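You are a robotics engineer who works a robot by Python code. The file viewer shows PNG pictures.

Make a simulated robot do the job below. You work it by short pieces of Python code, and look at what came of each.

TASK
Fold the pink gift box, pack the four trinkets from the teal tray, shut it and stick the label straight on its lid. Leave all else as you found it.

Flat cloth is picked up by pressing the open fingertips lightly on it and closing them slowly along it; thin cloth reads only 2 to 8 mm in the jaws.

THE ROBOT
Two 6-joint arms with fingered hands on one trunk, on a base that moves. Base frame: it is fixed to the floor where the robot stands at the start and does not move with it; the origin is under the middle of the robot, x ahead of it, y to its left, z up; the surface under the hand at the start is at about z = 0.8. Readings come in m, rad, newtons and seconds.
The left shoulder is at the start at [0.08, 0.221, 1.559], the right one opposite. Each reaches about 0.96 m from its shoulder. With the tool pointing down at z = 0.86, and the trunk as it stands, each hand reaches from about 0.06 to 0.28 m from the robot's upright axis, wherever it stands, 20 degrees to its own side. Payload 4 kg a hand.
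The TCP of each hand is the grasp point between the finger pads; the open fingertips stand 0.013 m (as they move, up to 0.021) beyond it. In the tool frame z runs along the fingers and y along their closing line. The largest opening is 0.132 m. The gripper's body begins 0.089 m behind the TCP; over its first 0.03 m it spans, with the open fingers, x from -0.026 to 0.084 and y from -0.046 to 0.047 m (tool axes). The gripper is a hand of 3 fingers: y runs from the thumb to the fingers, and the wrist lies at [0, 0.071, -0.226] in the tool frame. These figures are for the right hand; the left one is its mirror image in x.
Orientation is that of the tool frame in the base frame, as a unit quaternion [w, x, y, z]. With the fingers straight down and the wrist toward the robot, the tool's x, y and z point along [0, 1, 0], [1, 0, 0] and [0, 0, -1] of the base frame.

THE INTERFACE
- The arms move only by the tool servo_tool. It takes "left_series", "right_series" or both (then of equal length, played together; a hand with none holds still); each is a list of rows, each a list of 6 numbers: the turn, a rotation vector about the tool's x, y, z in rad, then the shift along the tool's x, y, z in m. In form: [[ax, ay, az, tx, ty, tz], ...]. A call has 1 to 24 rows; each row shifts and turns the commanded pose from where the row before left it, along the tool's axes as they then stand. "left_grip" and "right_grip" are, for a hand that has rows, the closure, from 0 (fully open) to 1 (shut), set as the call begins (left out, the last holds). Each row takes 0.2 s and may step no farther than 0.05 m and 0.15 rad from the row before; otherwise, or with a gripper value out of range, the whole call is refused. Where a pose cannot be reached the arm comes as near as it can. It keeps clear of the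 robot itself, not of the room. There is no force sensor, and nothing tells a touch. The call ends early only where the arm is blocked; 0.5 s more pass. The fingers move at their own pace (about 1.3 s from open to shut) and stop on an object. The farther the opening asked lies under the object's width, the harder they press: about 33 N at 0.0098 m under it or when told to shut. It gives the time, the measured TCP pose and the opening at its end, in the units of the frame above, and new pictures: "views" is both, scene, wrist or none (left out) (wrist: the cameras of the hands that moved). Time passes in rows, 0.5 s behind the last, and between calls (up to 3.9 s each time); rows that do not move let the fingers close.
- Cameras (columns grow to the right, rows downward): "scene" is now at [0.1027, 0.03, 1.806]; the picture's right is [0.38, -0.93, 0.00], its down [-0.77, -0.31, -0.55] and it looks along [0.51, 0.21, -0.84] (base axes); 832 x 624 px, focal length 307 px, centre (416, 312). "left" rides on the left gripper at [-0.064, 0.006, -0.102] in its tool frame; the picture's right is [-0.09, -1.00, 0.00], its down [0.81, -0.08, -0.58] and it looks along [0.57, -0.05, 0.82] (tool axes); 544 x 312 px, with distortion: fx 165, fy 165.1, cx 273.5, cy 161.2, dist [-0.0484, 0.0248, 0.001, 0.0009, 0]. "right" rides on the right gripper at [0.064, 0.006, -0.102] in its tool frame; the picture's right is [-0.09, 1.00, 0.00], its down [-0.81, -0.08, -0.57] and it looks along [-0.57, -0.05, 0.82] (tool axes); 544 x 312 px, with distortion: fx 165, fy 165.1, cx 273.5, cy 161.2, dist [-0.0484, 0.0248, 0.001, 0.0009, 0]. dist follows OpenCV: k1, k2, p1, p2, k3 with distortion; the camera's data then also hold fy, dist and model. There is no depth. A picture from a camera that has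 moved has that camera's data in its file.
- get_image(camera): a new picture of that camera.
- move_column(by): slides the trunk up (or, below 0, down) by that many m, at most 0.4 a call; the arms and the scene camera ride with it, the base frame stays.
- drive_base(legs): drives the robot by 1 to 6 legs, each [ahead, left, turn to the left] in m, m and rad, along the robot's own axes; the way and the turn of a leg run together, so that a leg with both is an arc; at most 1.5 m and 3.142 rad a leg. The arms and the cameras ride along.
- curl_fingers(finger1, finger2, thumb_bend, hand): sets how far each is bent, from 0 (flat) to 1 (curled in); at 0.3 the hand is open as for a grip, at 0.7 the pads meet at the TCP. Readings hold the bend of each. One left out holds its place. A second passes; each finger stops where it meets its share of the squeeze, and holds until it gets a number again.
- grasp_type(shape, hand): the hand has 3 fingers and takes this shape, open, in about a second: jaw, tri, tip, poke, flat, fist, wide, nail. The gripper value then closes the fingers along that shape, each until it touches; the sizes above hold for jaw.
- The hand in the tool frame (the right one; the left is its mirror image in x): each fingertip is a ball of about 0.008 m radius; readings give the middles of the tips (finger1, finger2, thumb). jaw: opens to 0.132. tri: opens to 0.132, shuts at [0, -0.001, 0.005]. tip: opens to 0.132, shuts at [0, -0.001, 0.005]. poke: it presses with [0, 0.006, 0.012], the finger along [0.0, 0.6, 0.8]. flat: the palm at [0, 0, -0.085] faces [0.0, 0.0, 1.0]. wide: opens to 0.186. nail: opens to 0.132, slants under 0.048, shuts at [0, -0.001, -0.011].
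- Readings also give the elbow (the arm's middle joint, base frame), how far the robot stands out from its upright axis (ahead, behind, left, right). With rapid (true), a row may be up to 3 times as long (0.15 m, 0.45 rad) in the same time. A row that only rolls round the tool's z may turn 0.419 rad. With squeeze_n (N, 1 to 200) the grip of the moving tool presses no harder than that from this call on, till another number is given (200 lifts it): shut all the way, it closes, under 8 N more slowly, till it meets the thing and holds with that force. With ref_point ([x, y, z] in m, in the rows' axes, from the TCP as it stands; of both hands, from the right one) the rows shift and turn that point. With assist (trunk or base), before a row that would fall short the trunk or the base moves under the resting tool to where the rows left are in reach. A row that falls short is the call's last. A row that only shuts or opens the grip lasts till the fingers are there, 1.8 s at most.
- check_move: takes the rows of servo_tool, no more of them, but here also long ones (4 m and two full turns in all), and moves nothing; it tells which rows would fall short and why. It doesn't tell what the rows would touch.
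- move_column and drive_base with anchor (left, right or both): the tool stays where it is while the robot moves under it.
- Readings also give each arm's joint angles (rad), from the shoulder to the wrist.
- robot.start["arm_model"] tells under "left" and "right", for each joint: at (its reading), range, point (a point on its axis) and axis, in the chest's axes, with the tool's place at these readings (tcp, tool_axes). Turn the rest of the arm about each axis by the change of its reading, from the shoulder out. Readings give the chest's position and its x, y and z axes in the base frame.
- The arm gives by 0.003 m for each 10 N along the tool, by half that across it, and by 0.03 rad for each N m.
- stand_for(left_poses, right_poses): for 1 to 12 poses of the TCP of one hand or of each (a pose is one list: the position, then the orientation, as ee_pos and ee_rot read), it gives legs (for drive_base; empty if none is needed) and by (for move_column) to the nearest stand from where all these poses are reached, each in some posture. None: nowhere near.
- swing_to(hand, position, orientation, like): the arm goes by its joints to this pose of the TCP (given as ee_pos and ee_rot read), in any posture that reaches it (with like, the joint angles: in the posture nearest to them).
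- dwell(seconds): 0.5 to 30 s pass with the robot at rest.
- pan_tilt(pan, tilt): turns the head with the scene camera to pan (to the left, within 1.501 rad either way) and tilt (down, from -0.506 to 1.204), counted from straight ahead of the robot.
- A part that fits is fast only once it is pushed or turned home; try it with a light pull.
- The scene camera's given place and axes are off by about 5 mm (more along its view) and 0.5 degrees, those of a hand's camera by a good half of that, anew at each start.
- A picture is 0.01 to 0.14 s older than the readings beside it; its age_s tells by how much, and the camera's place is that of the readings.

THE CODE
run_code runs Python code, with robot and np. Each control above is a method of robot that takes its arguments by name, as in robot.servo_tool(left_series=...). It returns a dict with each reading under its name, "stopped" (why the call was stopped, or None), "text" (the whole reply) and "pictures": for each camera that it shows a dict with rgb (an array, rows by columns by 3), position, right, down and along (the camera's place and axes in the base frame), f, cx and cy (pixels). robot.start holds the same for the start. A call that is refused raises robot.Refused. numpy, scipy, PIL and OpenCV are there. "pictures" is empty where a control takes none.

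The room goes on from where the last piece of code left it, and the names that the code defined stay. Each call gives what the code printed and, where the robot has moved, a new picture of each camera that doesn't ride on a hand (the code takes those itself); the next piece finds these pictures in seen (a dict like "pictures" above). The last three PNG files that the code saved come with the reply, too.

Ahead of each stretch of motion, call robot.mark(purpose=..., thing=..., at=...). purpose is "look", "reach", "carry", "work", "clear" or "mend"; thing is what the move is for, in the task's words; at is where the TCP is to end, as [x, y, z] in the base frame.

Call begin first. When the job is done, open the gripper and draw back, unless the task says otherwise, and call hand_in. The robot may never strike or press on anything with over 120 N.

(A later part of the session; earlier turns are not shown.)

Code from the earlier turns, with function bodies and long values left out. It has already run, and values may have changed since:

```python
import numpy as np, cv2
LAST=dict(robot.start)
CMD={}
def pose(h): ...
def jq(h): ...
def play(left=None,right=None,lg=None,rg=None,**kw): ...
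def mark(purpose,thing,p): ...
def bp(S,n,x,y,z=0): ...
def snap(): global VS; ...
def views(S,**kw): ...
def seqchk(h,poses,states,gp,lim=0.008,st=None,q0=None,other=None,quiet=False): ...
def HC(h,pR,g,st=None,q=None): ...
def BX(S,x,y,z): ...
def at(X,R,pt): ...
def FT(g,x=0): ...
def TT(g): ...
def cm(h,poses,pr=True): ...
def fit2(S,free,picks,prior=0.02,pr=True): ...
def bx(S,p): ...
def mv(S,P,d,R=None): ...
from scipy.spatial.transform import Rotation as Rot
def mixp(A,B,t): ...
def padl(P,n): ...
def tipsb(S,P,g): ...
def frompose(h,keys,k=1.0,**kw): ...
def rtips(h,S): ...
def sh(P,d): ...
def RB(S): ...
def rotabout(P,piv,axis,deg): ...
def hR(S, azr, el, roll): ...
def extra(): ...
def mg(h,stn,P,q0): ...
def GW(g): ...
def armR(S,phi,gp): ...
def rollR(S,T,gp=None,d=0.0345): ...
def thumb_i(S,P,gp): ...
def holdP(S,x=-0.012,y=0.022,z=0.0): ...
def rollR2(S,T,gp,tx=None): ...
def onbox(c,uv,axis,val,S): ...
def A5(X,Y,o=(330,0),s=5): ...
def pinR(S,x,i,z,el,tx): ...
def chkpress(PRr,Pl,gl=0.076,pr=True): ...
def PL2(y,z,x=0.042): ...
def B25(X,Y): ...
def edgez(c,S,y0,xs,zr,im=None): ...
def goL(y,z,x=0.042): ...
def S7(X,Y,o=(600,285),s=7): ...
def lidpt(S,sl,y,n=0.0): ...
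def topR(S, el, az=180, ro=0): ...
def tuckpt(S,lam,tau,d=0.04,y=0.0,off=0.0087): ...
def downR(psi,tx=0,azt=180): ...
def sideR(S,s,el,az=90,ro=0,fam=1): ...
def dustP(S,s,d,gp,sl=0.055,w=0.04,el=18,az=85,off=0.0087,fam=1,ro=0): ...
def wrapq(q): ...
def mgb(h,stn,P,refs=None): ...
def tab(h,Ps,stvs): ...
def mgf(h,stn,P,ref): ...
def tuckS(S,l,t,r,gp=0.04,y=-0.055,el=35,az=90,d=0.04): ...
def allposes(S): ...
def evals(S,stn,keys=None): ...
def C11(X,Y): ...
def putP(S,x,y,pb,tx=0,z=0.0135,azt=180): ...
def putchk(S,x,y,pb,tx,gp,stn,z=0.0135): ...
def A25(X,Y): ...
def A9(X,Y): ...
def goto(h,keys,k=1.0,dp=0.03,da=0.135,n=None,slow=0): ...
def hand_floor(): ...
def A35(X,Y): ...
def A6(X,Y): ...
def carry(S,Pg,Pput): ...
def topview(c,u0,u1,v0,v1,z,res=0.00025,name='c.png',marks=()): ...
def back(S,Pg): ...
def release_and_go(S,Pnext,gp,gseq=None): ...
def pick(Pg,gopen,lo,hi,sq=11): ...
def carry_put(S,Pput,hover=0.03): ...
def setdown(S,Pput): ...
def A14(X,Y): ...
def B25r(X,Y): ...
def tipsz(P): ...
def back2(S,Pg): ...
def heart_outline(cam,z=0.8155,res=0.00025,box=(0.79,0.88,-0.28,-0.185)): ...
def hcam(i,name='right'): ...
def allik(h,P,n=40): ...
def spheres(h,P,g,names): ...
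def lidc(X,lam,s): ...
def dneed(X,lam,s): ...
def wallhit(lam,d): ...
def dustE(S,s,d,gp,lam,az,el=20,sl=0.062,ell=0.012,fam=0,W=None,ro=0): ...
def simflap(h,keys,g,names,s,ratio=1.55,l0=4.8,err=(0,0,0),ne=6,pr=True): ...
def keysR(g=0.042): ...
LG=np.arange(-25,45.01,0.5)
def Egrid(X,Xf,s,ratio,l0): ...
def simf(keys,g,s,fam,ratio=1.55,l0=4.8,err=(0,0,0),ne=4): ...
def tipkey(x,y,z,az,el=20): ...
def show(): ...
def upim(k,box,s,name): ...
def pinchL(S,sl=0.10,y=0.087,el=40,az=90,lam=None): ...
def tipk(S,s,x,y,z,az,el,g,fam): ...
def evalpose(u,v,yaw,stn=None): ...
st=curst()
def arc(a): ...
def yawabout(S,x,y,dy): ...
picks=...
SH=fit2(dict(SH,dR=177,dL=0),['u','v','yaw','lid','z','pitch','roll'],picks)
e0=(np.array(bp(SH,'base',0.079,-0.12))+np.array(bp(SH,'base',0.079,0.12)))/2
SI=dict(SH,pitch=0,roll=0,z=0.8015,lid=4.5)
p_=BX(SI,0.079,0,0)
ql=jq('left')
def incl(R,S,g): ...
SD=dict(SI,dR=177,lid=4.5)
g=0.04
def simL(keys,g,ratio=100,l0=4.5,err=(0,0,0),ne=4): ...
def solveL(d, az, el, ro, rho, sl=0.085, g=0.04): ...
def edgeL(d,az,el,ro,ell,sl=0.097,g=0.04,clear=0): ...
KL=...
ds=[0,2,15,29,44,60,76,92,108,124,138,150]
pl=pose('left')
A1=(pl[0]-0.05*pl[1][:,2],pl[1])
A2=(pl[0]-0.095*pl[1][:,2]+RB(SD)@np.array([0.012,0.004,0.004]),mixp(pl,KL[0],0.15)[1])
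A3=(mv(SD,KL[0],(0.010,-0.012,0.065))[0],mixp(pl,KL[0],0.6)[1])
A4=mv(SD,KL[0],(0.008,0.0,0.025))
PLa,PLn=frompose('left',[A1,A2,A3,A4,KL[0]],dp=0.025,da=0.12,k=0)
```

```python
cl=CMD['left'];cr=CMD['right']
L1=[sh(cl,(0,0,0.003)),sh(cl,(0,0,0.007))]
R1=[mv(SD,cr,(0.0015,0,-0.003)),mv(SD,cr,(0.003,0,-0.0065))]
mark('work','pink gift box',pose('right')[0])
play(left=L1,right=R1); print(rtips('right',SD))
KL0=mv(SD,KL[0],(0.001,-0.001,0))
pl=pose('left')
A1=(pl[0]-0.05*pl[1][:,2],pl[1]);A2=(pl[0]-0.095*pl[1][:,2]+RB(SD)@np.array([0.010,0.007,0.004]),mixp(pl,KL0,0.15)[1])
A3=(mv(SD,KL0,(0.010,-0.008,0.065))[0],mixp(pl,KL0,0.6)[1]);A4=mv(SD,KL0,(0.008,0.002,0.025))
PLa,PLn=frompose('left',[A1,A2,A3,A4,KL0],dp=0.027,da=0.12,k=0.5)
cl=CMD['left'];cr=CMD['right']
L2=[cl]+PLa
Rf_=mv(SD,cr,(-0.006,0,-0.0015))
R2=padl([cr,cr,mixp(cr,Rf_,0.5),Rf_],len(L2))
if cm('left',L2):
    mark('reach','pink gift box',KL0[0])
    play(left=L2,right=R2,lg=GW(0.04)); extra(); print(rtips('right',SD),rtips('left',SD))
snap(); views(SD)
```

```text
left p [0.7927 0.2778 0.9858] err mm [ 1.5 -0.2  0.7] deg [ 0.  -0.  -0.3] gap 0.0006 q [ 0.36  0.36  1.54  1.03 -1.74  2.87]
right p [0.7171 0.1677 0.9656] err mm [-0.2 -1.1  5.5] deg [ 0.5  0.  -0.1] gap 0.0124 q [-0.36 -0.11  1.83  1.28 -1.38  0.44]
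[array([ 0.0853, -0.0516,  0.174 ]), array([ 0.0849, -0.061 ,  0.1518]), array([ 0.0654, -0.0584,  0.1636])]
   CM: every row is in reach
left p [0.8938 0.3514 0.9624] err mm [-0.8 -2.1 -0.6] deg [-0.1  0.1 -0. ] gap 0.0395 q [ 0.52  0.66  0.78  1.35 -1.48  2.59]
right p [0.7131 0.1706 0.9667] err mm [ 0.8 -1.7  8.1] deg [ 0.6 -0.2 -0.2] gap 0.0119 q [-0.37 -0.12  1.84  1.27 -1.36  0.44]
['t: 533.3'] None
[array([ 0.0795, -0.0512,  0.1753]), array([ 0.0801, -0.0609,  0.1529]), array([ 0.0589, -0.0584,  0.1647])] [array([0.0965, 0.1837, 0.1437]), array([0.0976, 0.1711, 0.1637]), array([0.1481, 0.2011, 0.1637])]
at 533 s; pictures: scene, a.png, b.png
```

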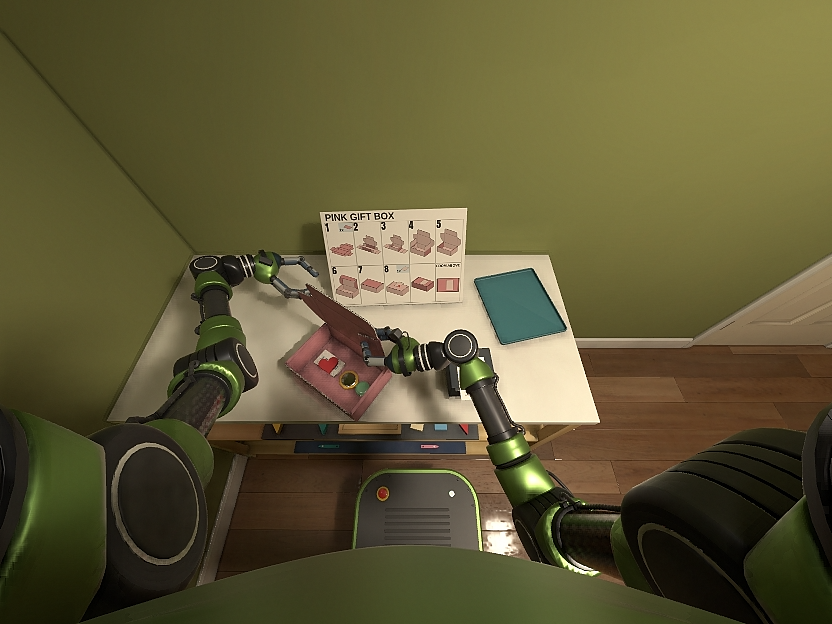

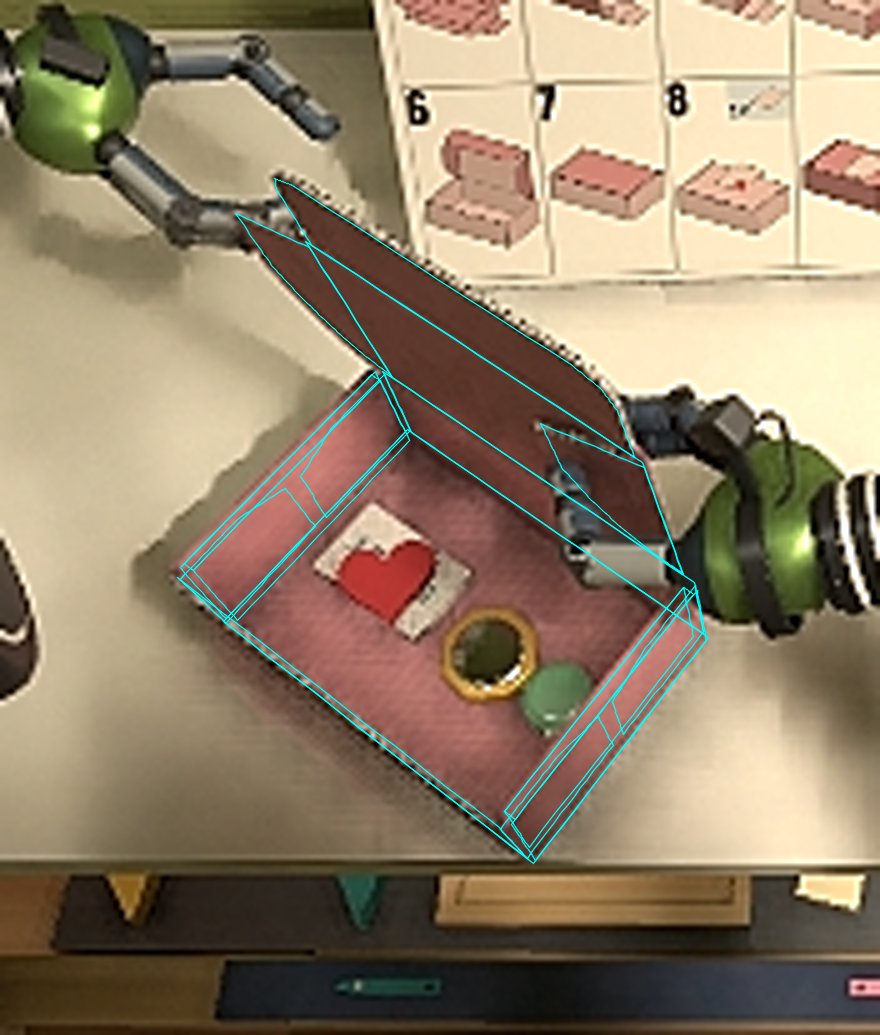

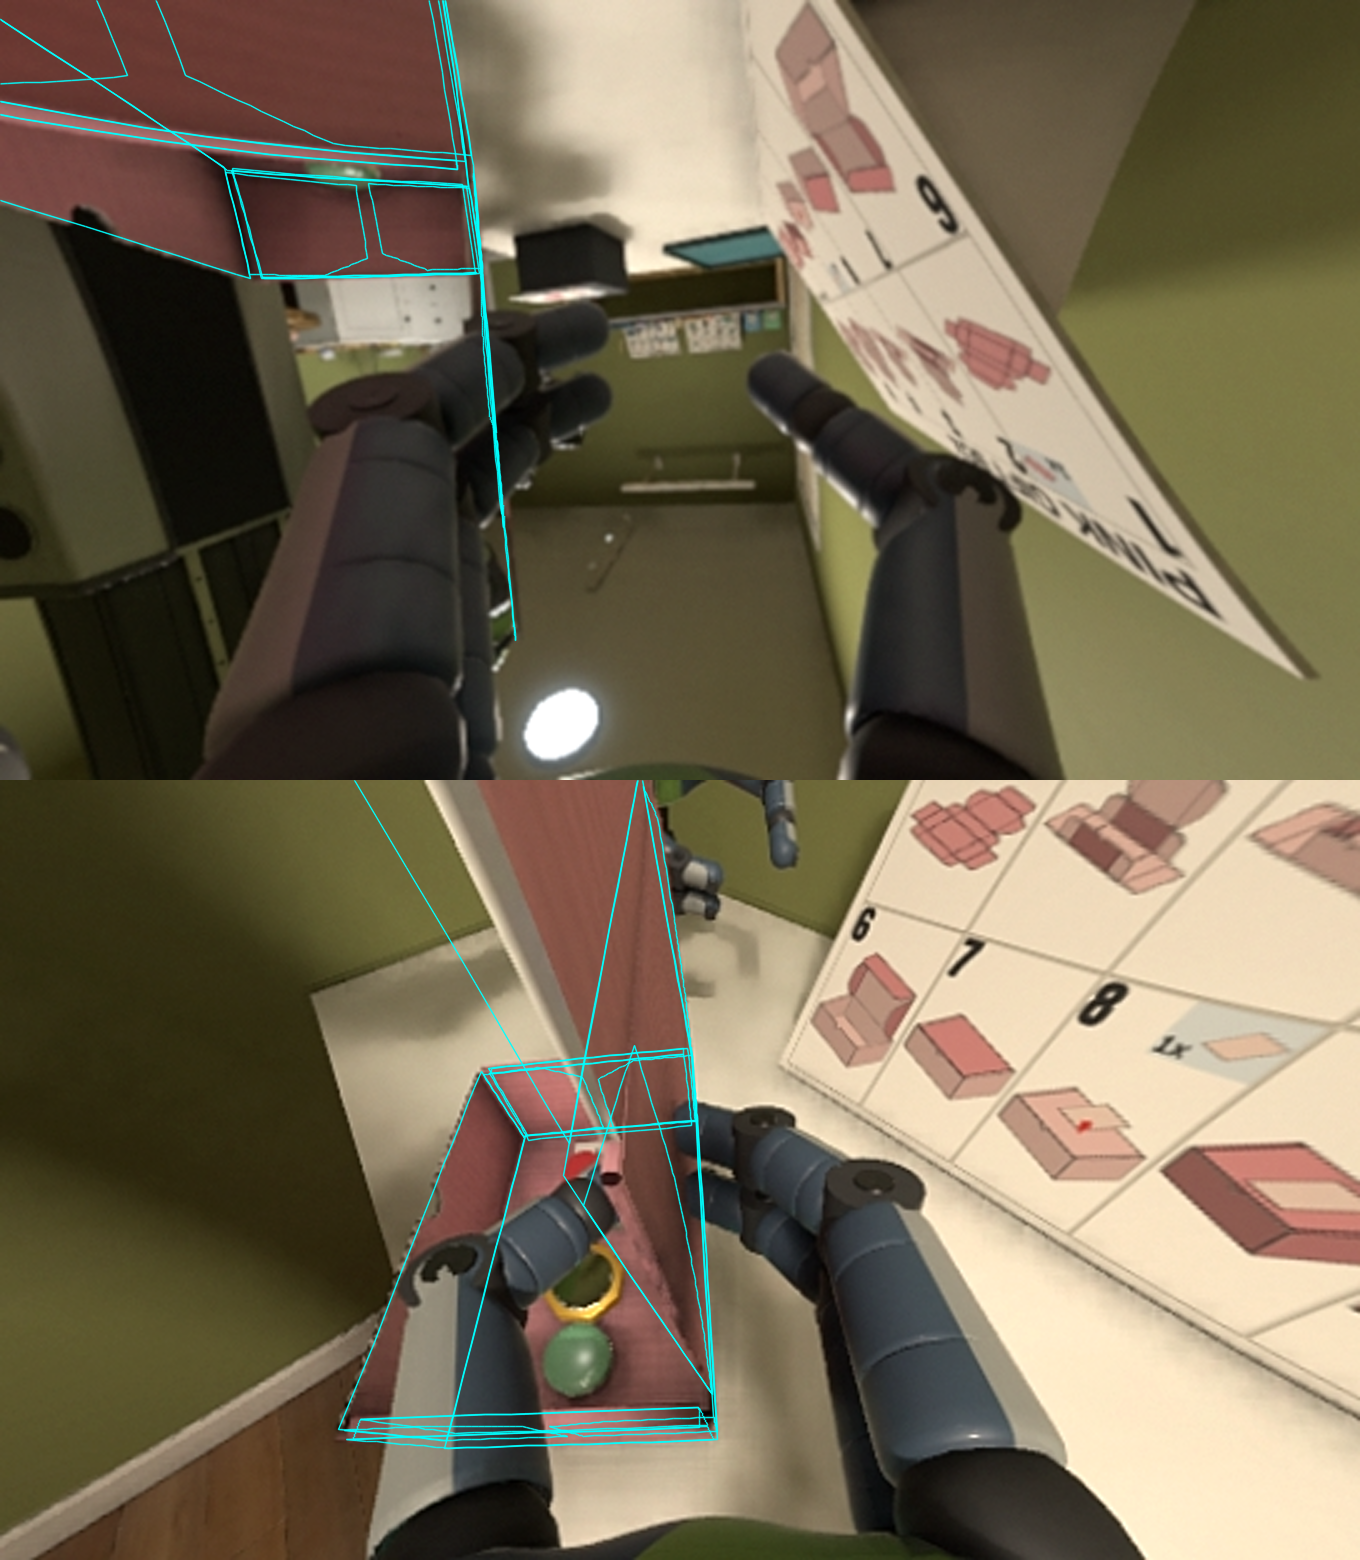

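```python
K1_=[mv(SD,P,(0,-0.002,0)) for P in KL[1:5]]
PLa,PLn=frompose('left',K1_,dp=0.012,da=0.09,k=1.0)
if cm('left',PLa):
    mark('work','pink gift box',KL[-1][0])
    play(left=PLa); extra(); print(rtips('right',SD),rtips('left',SD))
snap(); views(dict(SD,dL=46))
```

```text
CM: every row is in reach
left p [0.8453 0.3747 0.9691] err mm [ 0.6 -1.5  0.6] deg [-0.3  0.2 -0. ] gap 0.0397 q [ 0.64  0.31  1.34  1.43 -1.35  2.62]
right p [0.7127 0.1707 0.9666] err mm [ 0.3 -1.6  8. ] deg [ 0.5 -0.2 -0. ] gap 0.012 q [-0.37 -0.12  1.83  1.27 -1.37  0.44]
['t: 535.0'] None
[array([ 0.079 , -0.0513,  0.1752]), array([ 0.0796, -0.061 ,  0.1528]), array([ 0.0582, -0.0575,  0.1644])] [array([0.0489, 0.1724, 0.1457]), array([0.0488, 0.1576, 0.1644]), array([0.0913, 0.1978, 0.1761])]
at 535 s; pictures: scene, a.png, b.png
```

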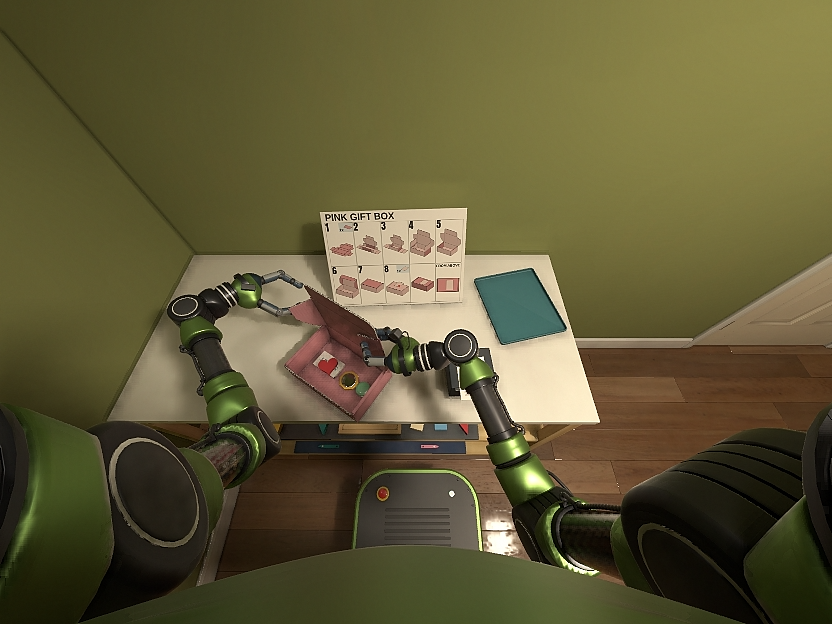

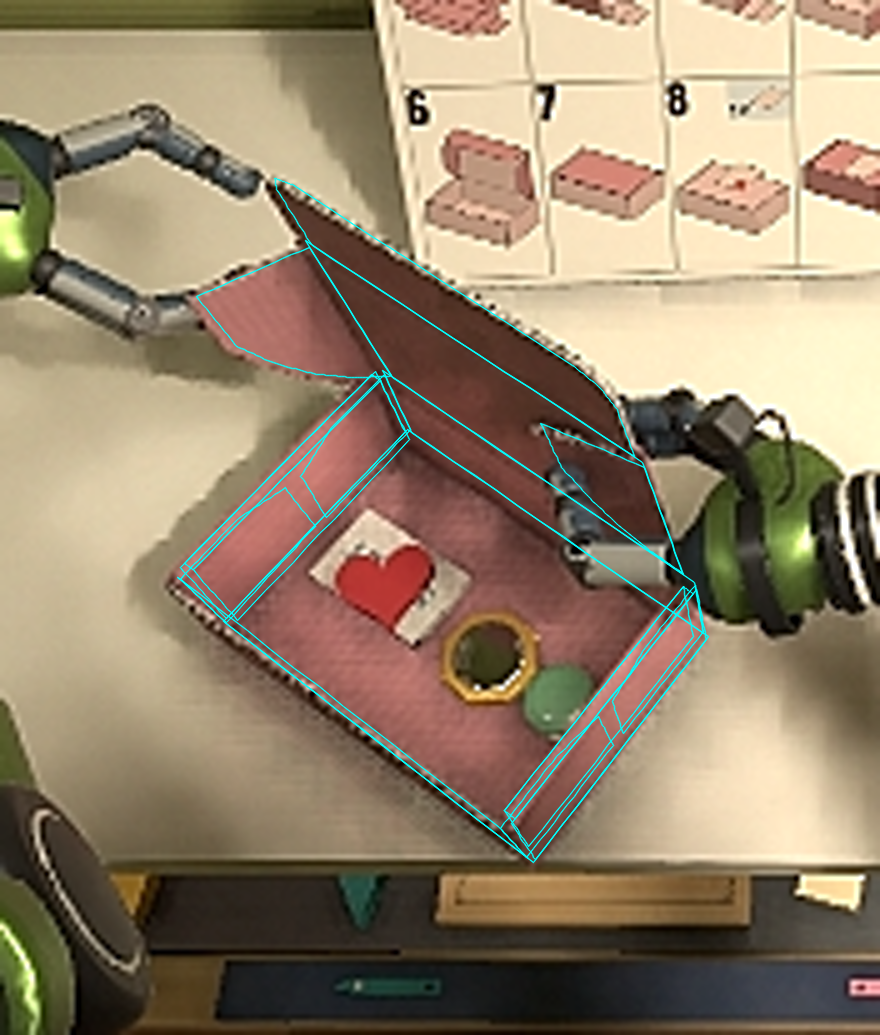

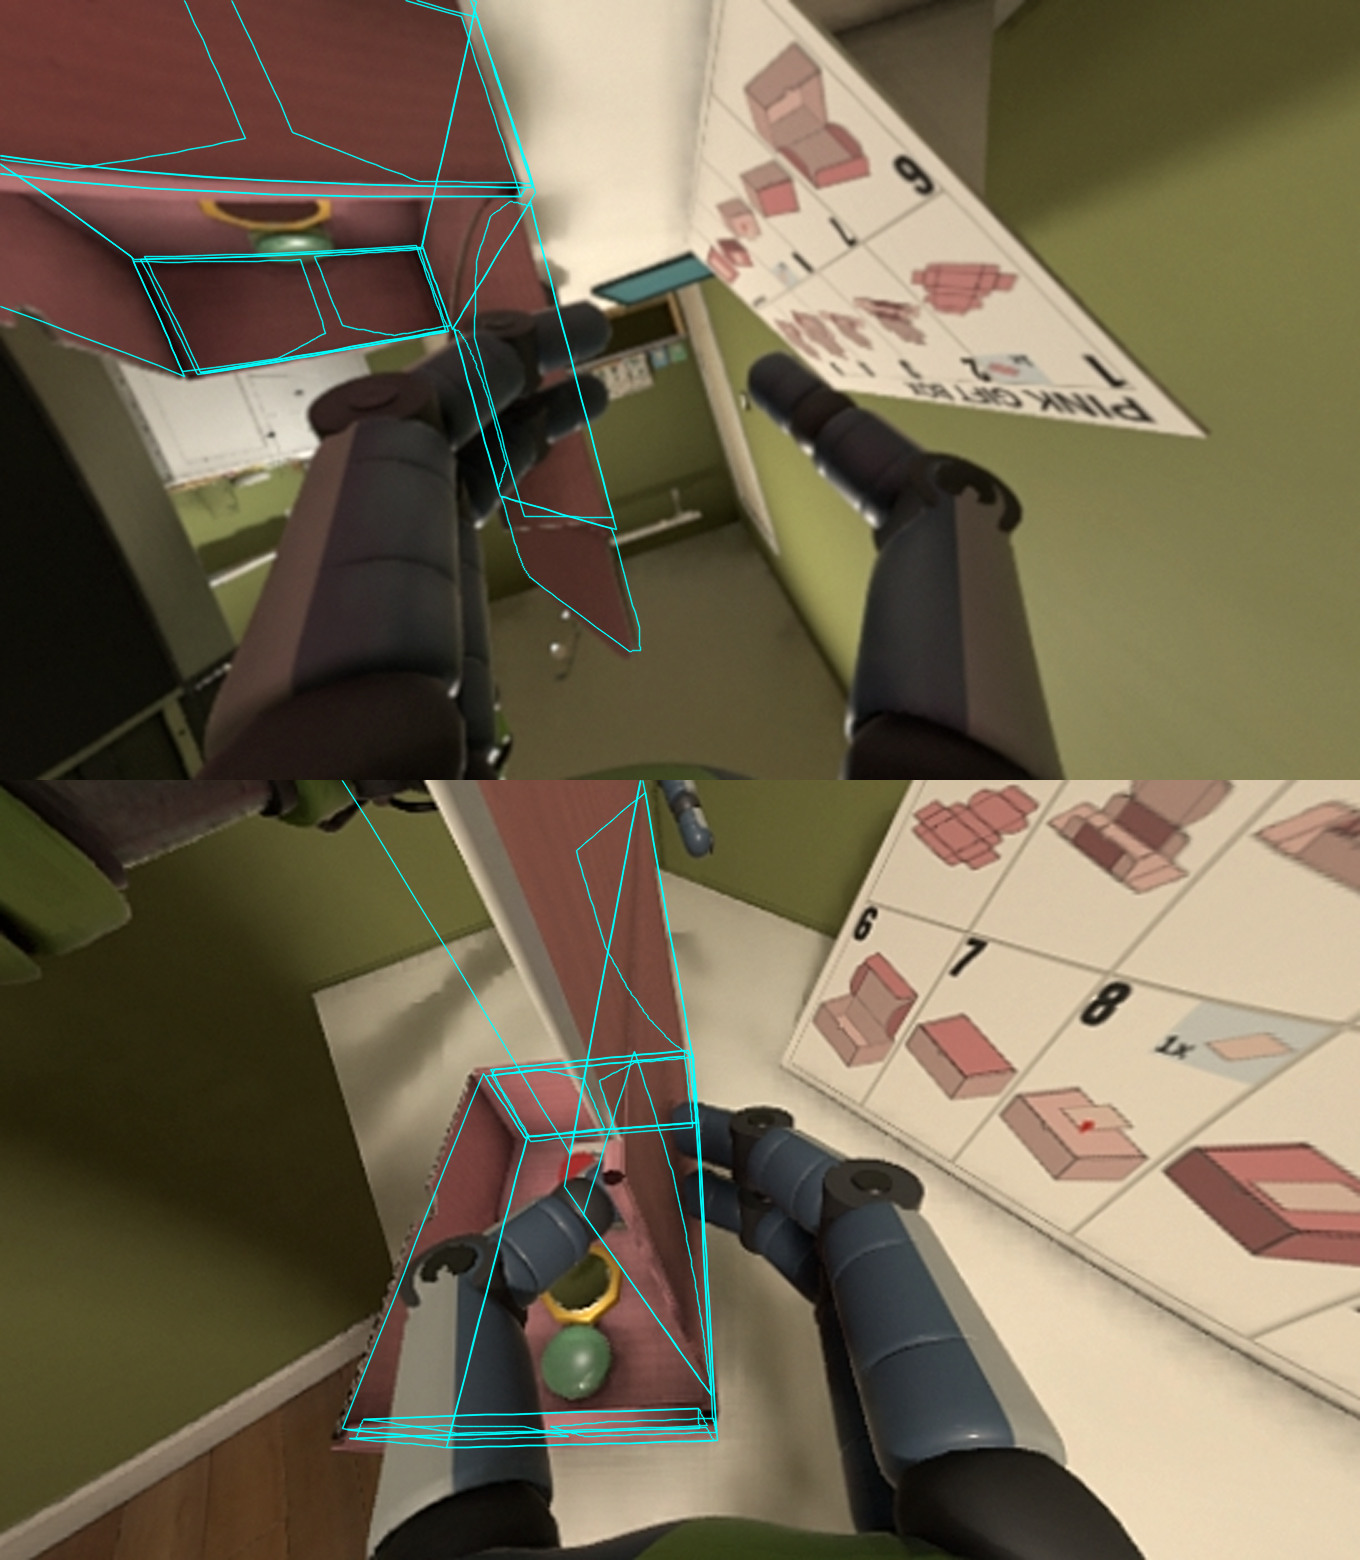

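```python
SD=yawabout(SD,0.07,-0.058,0.8)
K2_=[mv(SD,edgeL(60,137,28,24,0.025),(0,-0.002,0))]+[solveL(*k) for k in ((76,130,28,19,0.047),(92,118,28,11,0.046),(108,105,27,4,0.045),(124,96,26,0,0.044),(138,93,25,0,0.045),(150,92,25,0,0.046),(163,92,25,0,0.047))]
K2_[3]=mv(SD,K2_[3],(0.002,0,0));K2_[4]=mv(SD,K2_[4],(0.002,0,0))
print(tipsb(SD,K2_[-1],g))
PLa,PLn=frompose('left',K2_,dp=0.013,da=0.12,k=0.8)
seqchk('left',PLn,[dict(SD,dL=d) for d in np.linspace(50,163,len(PLn))],[g]*len(PLn),0.006,other=HC('right',pose('right'),0.005))
if cm('left',PLa):
    play(left=PLa); extra(); print(rtips('right',SD),rtips('left',SD))
snap(); views(dict(SD,dL=163))
```

```text
[array([0.0472, 0.0624, 0.1689]), array([0.0469, 0.0725, 0.1472]), array([0.104 , 0.0703, 0.1585])]
left 12 rows; ikerr 0.0000 margin [1.22 1.42 1.03 1.43 0.2  0.22] max step 0.07 other (np.float64(0.103), 'f22', 'th2', 11) q end [ 0.41  0.48  1.1   1.23 -1.79  2.78]
    ('f21', 'dL') rows 0-3 min -2.0 mm at 1
    ('f22', 'dL') rows 0-11 min -4.3 mm at 10
    ('th2', 'lid') rows 7-8 min 2.9 mm at 7
    ('th2', 'dL') rows 7-7 min 5.9 mm at 7
    ('f12', 'dL') rows 9-11 min 2.0 mm at 10
   CM: every row is in reach
left p [0.787  0.2829 0.9623] err mm [1.3 0.4 1.1] deg [-0.   0.2 -0.1] gap 0.0403 q [ 0.41  0.47  1.13  1.24 -1.8   2.8 ]
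right p [0.7135 0.1702 0.9665] err mm [ 1.1 -2.1  7.9] deg [ 0.6 -0.2 -0.2] gap 0.012 q [-0.37 -0.12  1.84  1.27 -1.37  0.44]
['t: 538.0'] None
[array([ 0.0801, -0.0515,  0.1751]), array([ 0.0805, -0.0612,  0.1527]), array([ 0.0592, -0.0572,  0.1642])] [array([0.0469, 0.0746, 0.1482]), array([0.0459, 0.0647, 0.1699]), array([0.1039, 0.0725, 0.1585])]
at 538 s; pictures: scene, a.png, b.png
```

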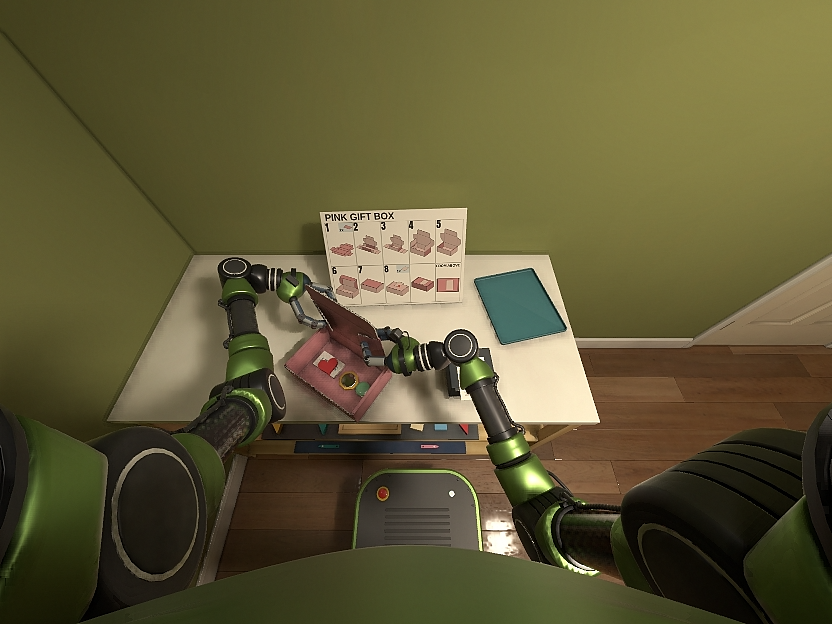

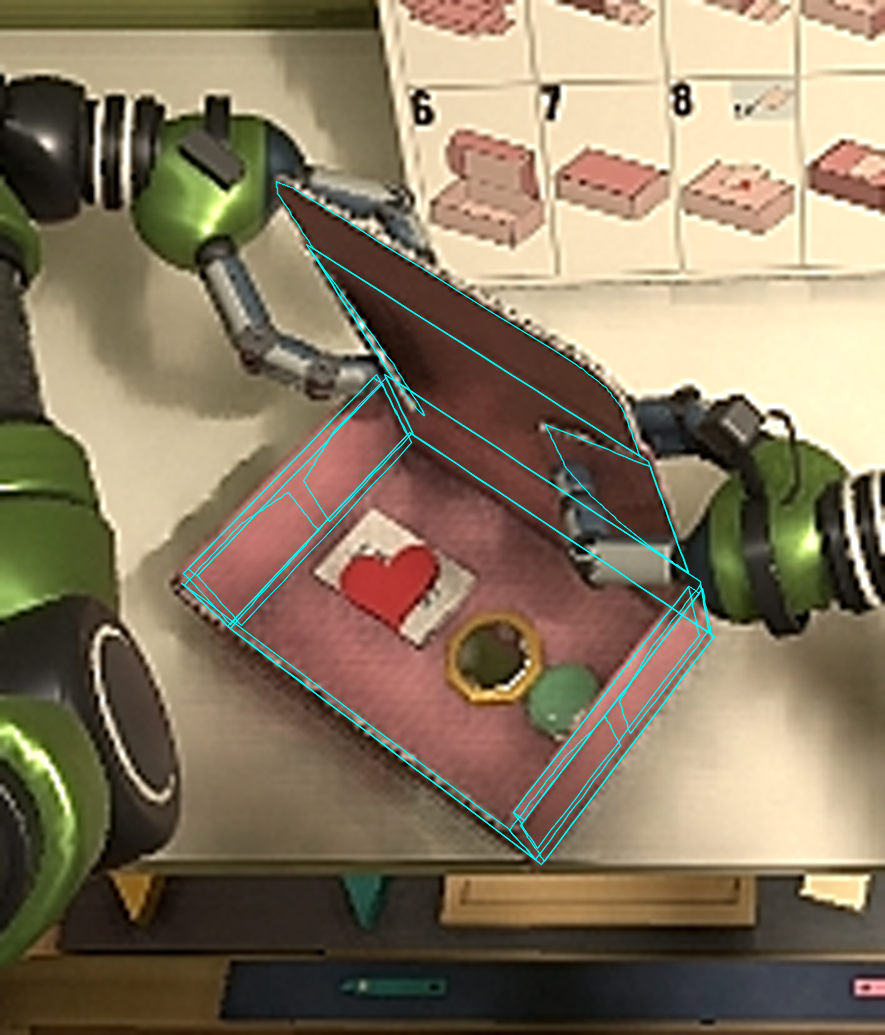

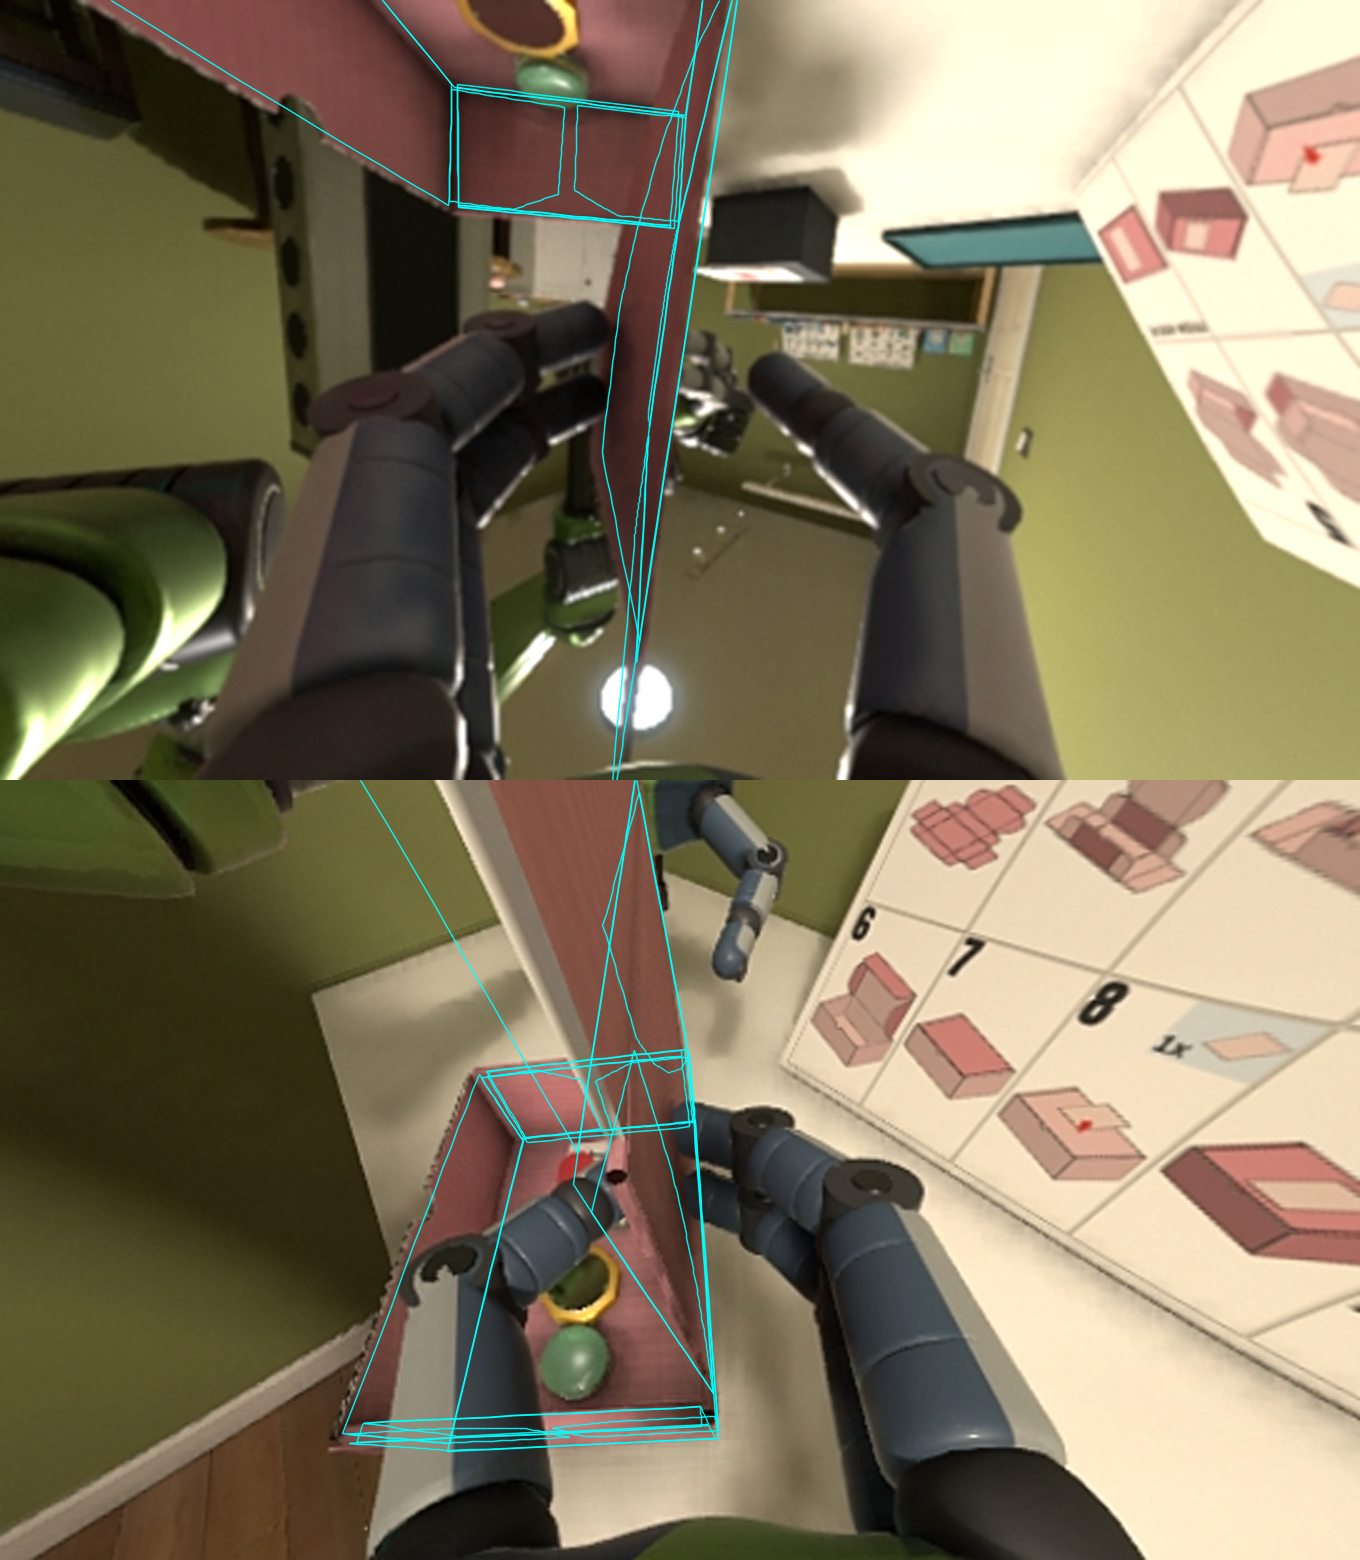

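```python
c_=CMD['left']
play(left=padl([mv(SD,c_,(0,-0.003,0)),mv(SD,c_,(0,-0.006,0))],8),lg=1.0,squeeze_n=60); extra(); print(rtips('right',SD),rtips('left',SD),LAST['left_fingertips'])
snap(); views(dict(SD,dL=177))
```

```text
left p [0.7837 0.2756 0.9622] err mm [ 1.4 -1.9  1. ] deg [ 0.1  0.  -0.1] gap 0.016 q [ 0.4   0.45  1.15  1.24 -1.79  2.81]
right p [0.7128 0.1707 0.9665] err mm [ 0.5 -1.7  7.9] deg [ 0.5 -0.2  0.1] gap 0.0119 q [-0.37 -0.12  1.83  1.27 -1.37  0.44]
['t: 540.4'] None
[array([ 0.0775, -0.0522,  0.1747]), array([ 0.0798, -0.0612,  0.1527]), array([ 0.0584, -0.0573,  0.1642])] [array([0.0585, 0.0689, 0.1485]), array([0.0561, 0.0584, 0.1707]), array([0.0787, 0.0667, 0.1608])] [[-0.0121, 0.0174, 0.0029], [0.0124, 0.0202, 0.0029], [0.0003, -0.0027, 0.0003]]
at 540 s; pictures: scene, a.png, b.png
```

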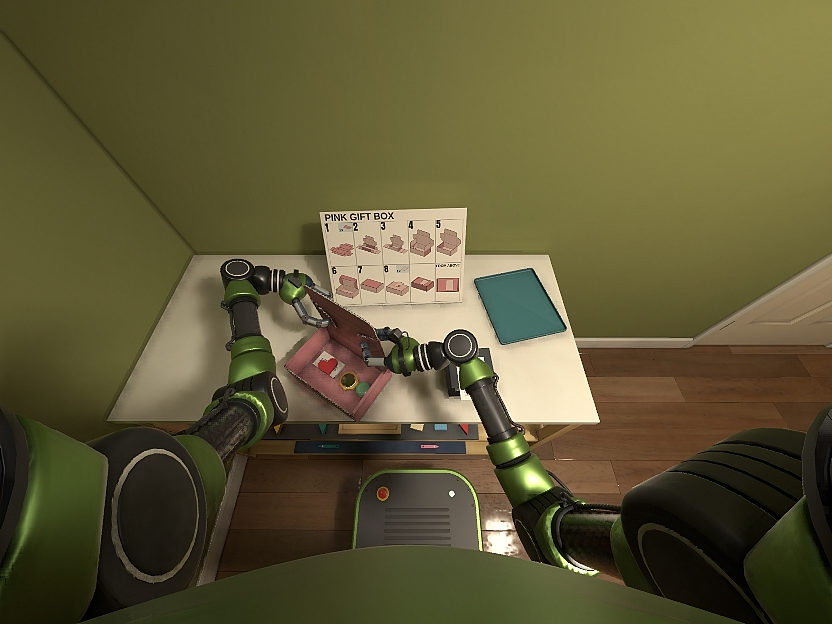

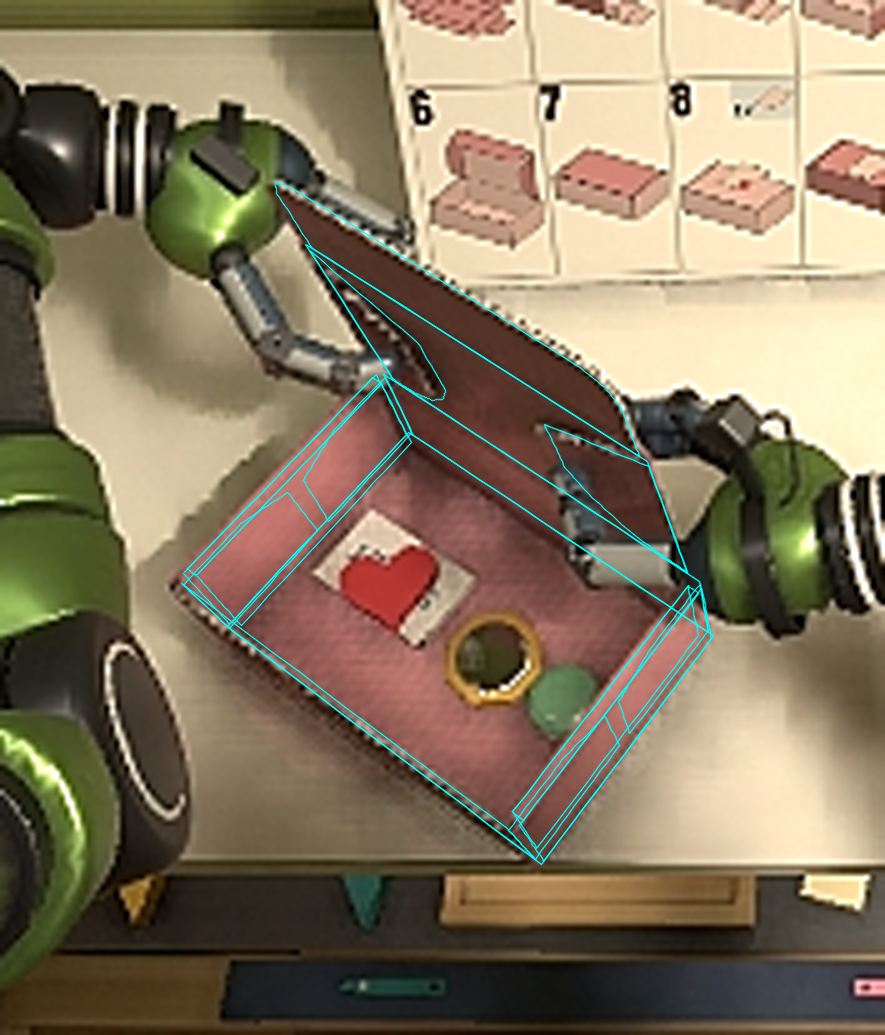

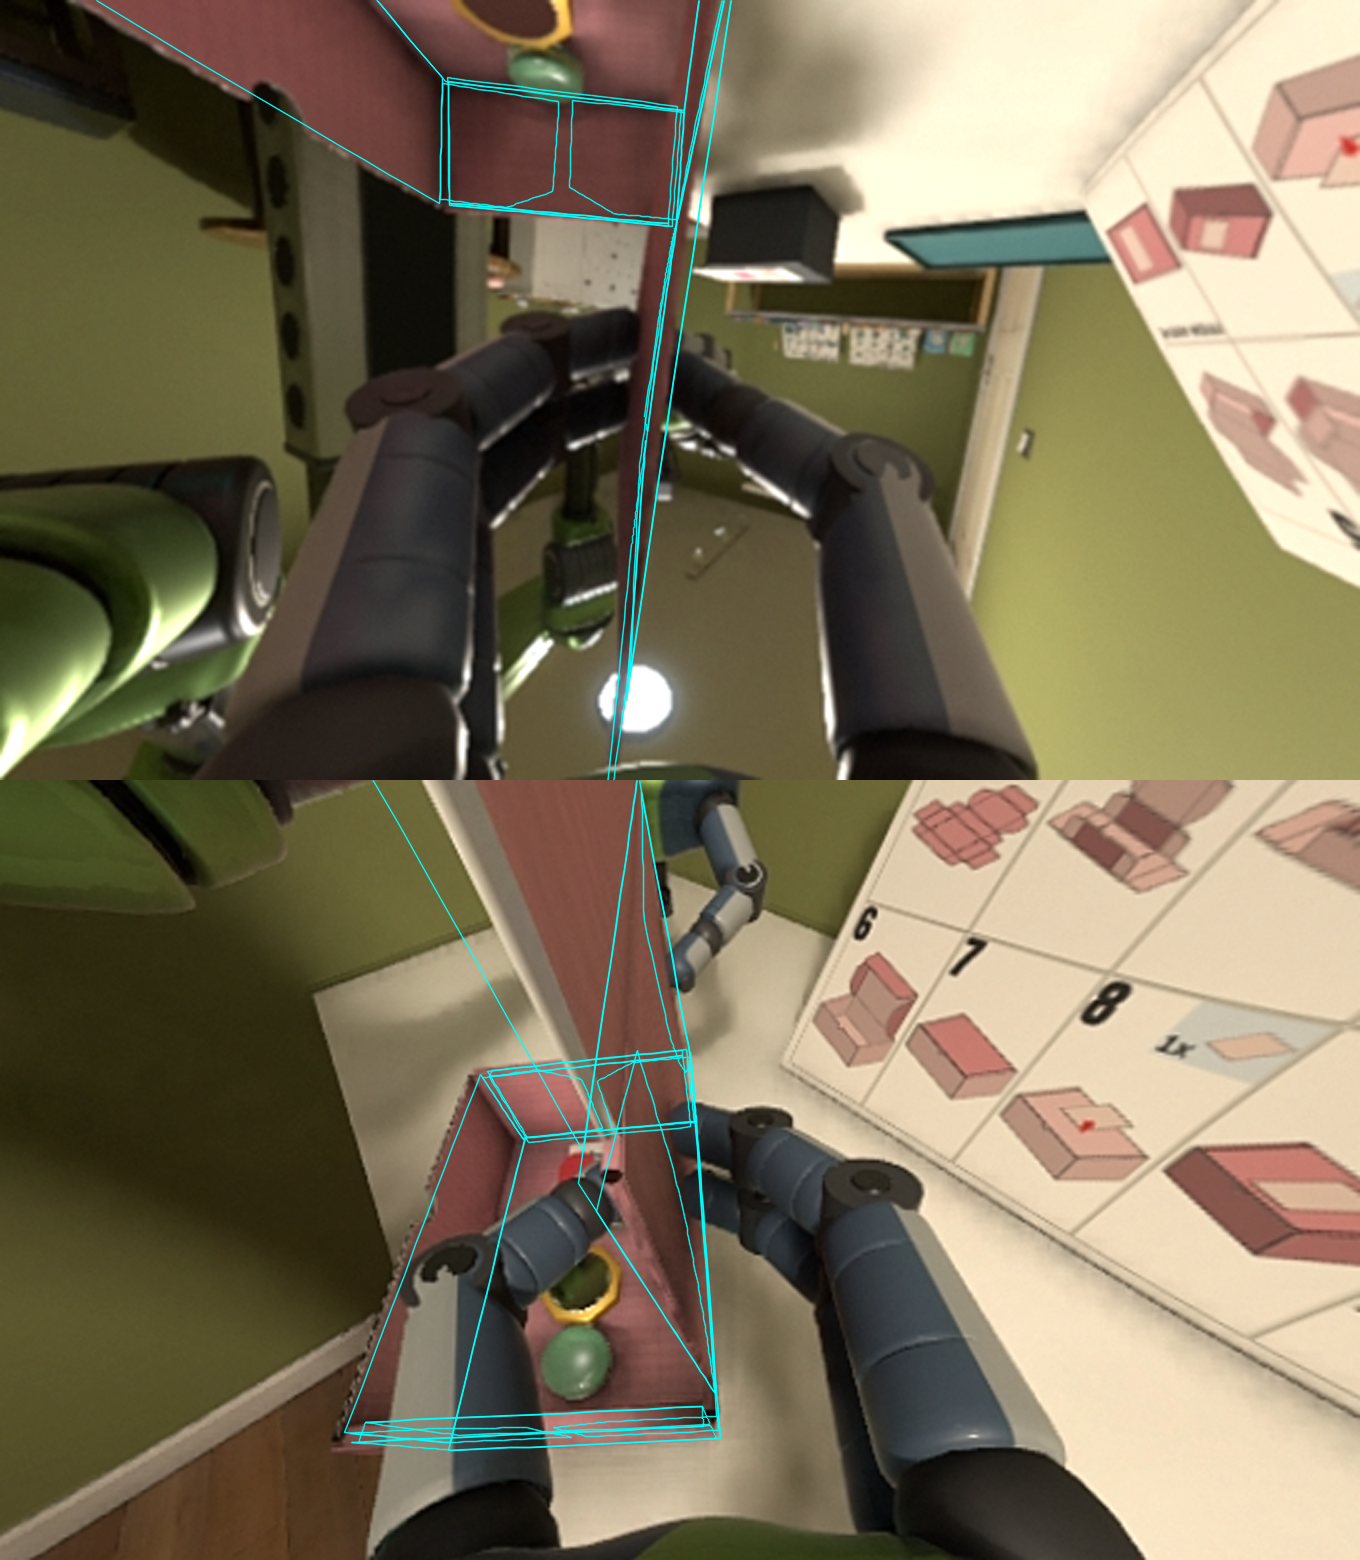

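```python
SD=dict(SD,dL=177,dR=177,lid=4.8); SD=yawabout(SD,0.07,-0.058,0.4)
def wedge(S,l,t,r,gp=0.044,y=-0.055,el=15,az=95,d=0.045):
    X=tuckpt(S,l,t,d=d,y=y,off=0.0085);return rotabout(at(X,sideR(S,-1,el,az,0,0),TT(gp)),X,RB(S)[:,1],-r)
def wallpress(S,el=42,gp=0.085,x=-0.005,y=0.1195,z=0.0765+0.0075):
    R0=sideR(S,1,el,90,0,1)
    f2=np.array(FT(gp,0.012));tb=np.array(TT(gp))
    d=R0@(tb-f2);d/=np.linalg.norm(d);e=RB(S)[:,0]
    ax=np.cross(d,e);R=Rot.from_rotvec(ax/np.linalg.norm(ax)*np.arcsin(np.linalg.norm(ax))).as_matrix()@R0
    return at(BX(S,x,y,z),R,(f2+tb)/2)
print(tipsb(SD,wallpress(SD),0.085))
qr=jq('right');ql=jq('left')
def ev2(S,el=15,az=95):
    o={}
    o['tuck']=[round(mgf('right',st,wedge(S,*k,el=el,az=az),qr),2) for k in ((4,-25,0),(4,45,-10),(4,112,-23),(35,108,8),(68,106,41))]
    o['wall']=round(mgf('left',st,wallpress(S),ql),2)
    o['pinchL']=round(mgf('left',st,(BX(S,*bx(SD,pose('left')[0])),RB(S)@RB(SD).T@pose('left')[1]),ql),2)
    o['label']=round(max(mg('right',st,(BX(S,-0.055,-0.02,0.085),hR(S,180,10,0)),q0)[0] for q0 in ([-0.9,-0.3,1.9,0.5,-0.5,-0.5],[-0.9,-0.3,1.9,-1.0,0.5,-0.5],[-0.9,-0.3,1.9,1.5,0.7,-2.5])),2)
    return o
for (u,v,yaw) in ((SD['u'],SD['v'],SD['yaw']),(0.70,0.25,-34),(0.70,0.25,-28),(0.705,0.245,-22)):
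    for el in (10,25):
        print(round(u,3),round(v,3),round(yaw,1),el,ev2(dict(SD,u=u,v=v,yaw=yaw),el))
```

```text
[array([-0.0564,  0.1195,  0.0855]), array([-0.0536,  0.1354,  0.0678]), array([0.0464, 0.1195, 0.0855])]
0.682 0.264 -34.3 10 {'tuck': [0.59, 0.56, 0.73, 0.65, 0.77], 'wall': 0.15, 'pinchL': 0.2, 'label': 0.44}
0.682 0.264 -34.3 25 {'tuck': [0.48, 0.48, 0.65, 0.53, 0.68], 'wall': 0.15, 'pinchL': 0.2, 'label': 0.44}
0.7 0.25 -34 10 {'tuck': [0.58, 0.59, 0.76, 0.67, 0.78], 'wall': 0.19, 'pinchL': 0.21, 'label': 0.42}
0.7 0.25 -34 25 {'tuck': [0.44, 0.52, 0.62, 0.54, 0.67], 'wall': 0.19, 'pinchL': 0.21, 'label': 0.42}
0.7 0.25 -28 10 {'tuck': [0.47, 0.57, 0.63, 0.7, 0.78], 'wall': 0.22, 'pinchL': 0.16, 'label': 0.41}
0.7 0.25 -28 25 {'tuck': [0.34, 0.43, 0.49, 0.57, 0.66], 'wall': 0.22, 'pinchL': 0.16, 'label': 0.41}
0.705 0.245 -22 10 {'tuck': [0.35, 0.43, 0.47, 0.62, 0.8], 'wall': 0.27, 'pinchL': 0.11, 'label': 0.43}
0.705 0.245 -22 25 {'tuck': [0.25, 0.31, 0.35, 0.55, 0.66], 'wall': 0.27, 'pinchL': 0.11, 'label': 0.43}
at 540 s; pictures: none, as the robot has not moved
```

```python
SJ=dict(SD,u=0.705,v=0.246,yaw=-25.5)
def carryP(P,Sa,Sb): return (BX(Sb,*bx(Sa,P[0])),RB(Sb)@RB(Sa).T@P[1])
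def Smix(Sa,Sb,t): return dict(Sa,**{k:Sa[k]+(Sb[k]-Sa[k])*t for k in('u','v','yaw')})
cl=sh(CMD['left'],(0,0,0.0016));cr=sh(CMD['right'],(0,0,0.0084))
ts=(0,0.15,0.42,0.72,0.93,1.0)
L=[CMD['left']]+[carryP(cl,SD,Smix(SD,SJ,t)) for t in ts]
R_=[mixp(CMD['right'],cr,0.6)]+[carryP(cr,SD,Smix(SD,SJ,t)) for t in ts]
L+=[sh(L[-1],(0,0,-0.002))];R_+=[sh(R_[-1],(0,0,-0.001))]
if cm('left',L) and cm('right',R_):
    mark('mend','pink gift box',R_[-1][0])
    play(left=L,right=R_); extra(); print(rtips('right',SJ),rtips('left',SJ))
snap(); views(SJ)
```

```text
CM: every row is in reach
   CM: every row is in reach
left p [0.8025 0.2738 0.9636] err mm [ 1.  -1.1  1.3] deg [-0.   0.2 -0.3] gap 0.0141 q [ 0.42  0.42  1.22  1.25 -1.68  2.88]
right p [0.7486 0.1586 0.9681] err mm [ 0.1 -1.7  0.6] deg [ 0.1 -0.1  0. ] gap 0.0119 q [-0.27  0.04  1.68  1.31 -1.62  0.37]
['t: 542.5'] None
[array([ 0.0771, -0.0526,  0.1762]), array([ 0.0793, -0.0617,  0.1543]), array([ 0.0579, -0.0576,  0.1658])] [array([0.0586, 0.0692, 0.1499]), array([0.0561, 0.0588, 0.1722]), array([0.0768, 0.0655, 0.1624])]
at 543 s; pictures: scene, a.png, b.png
```

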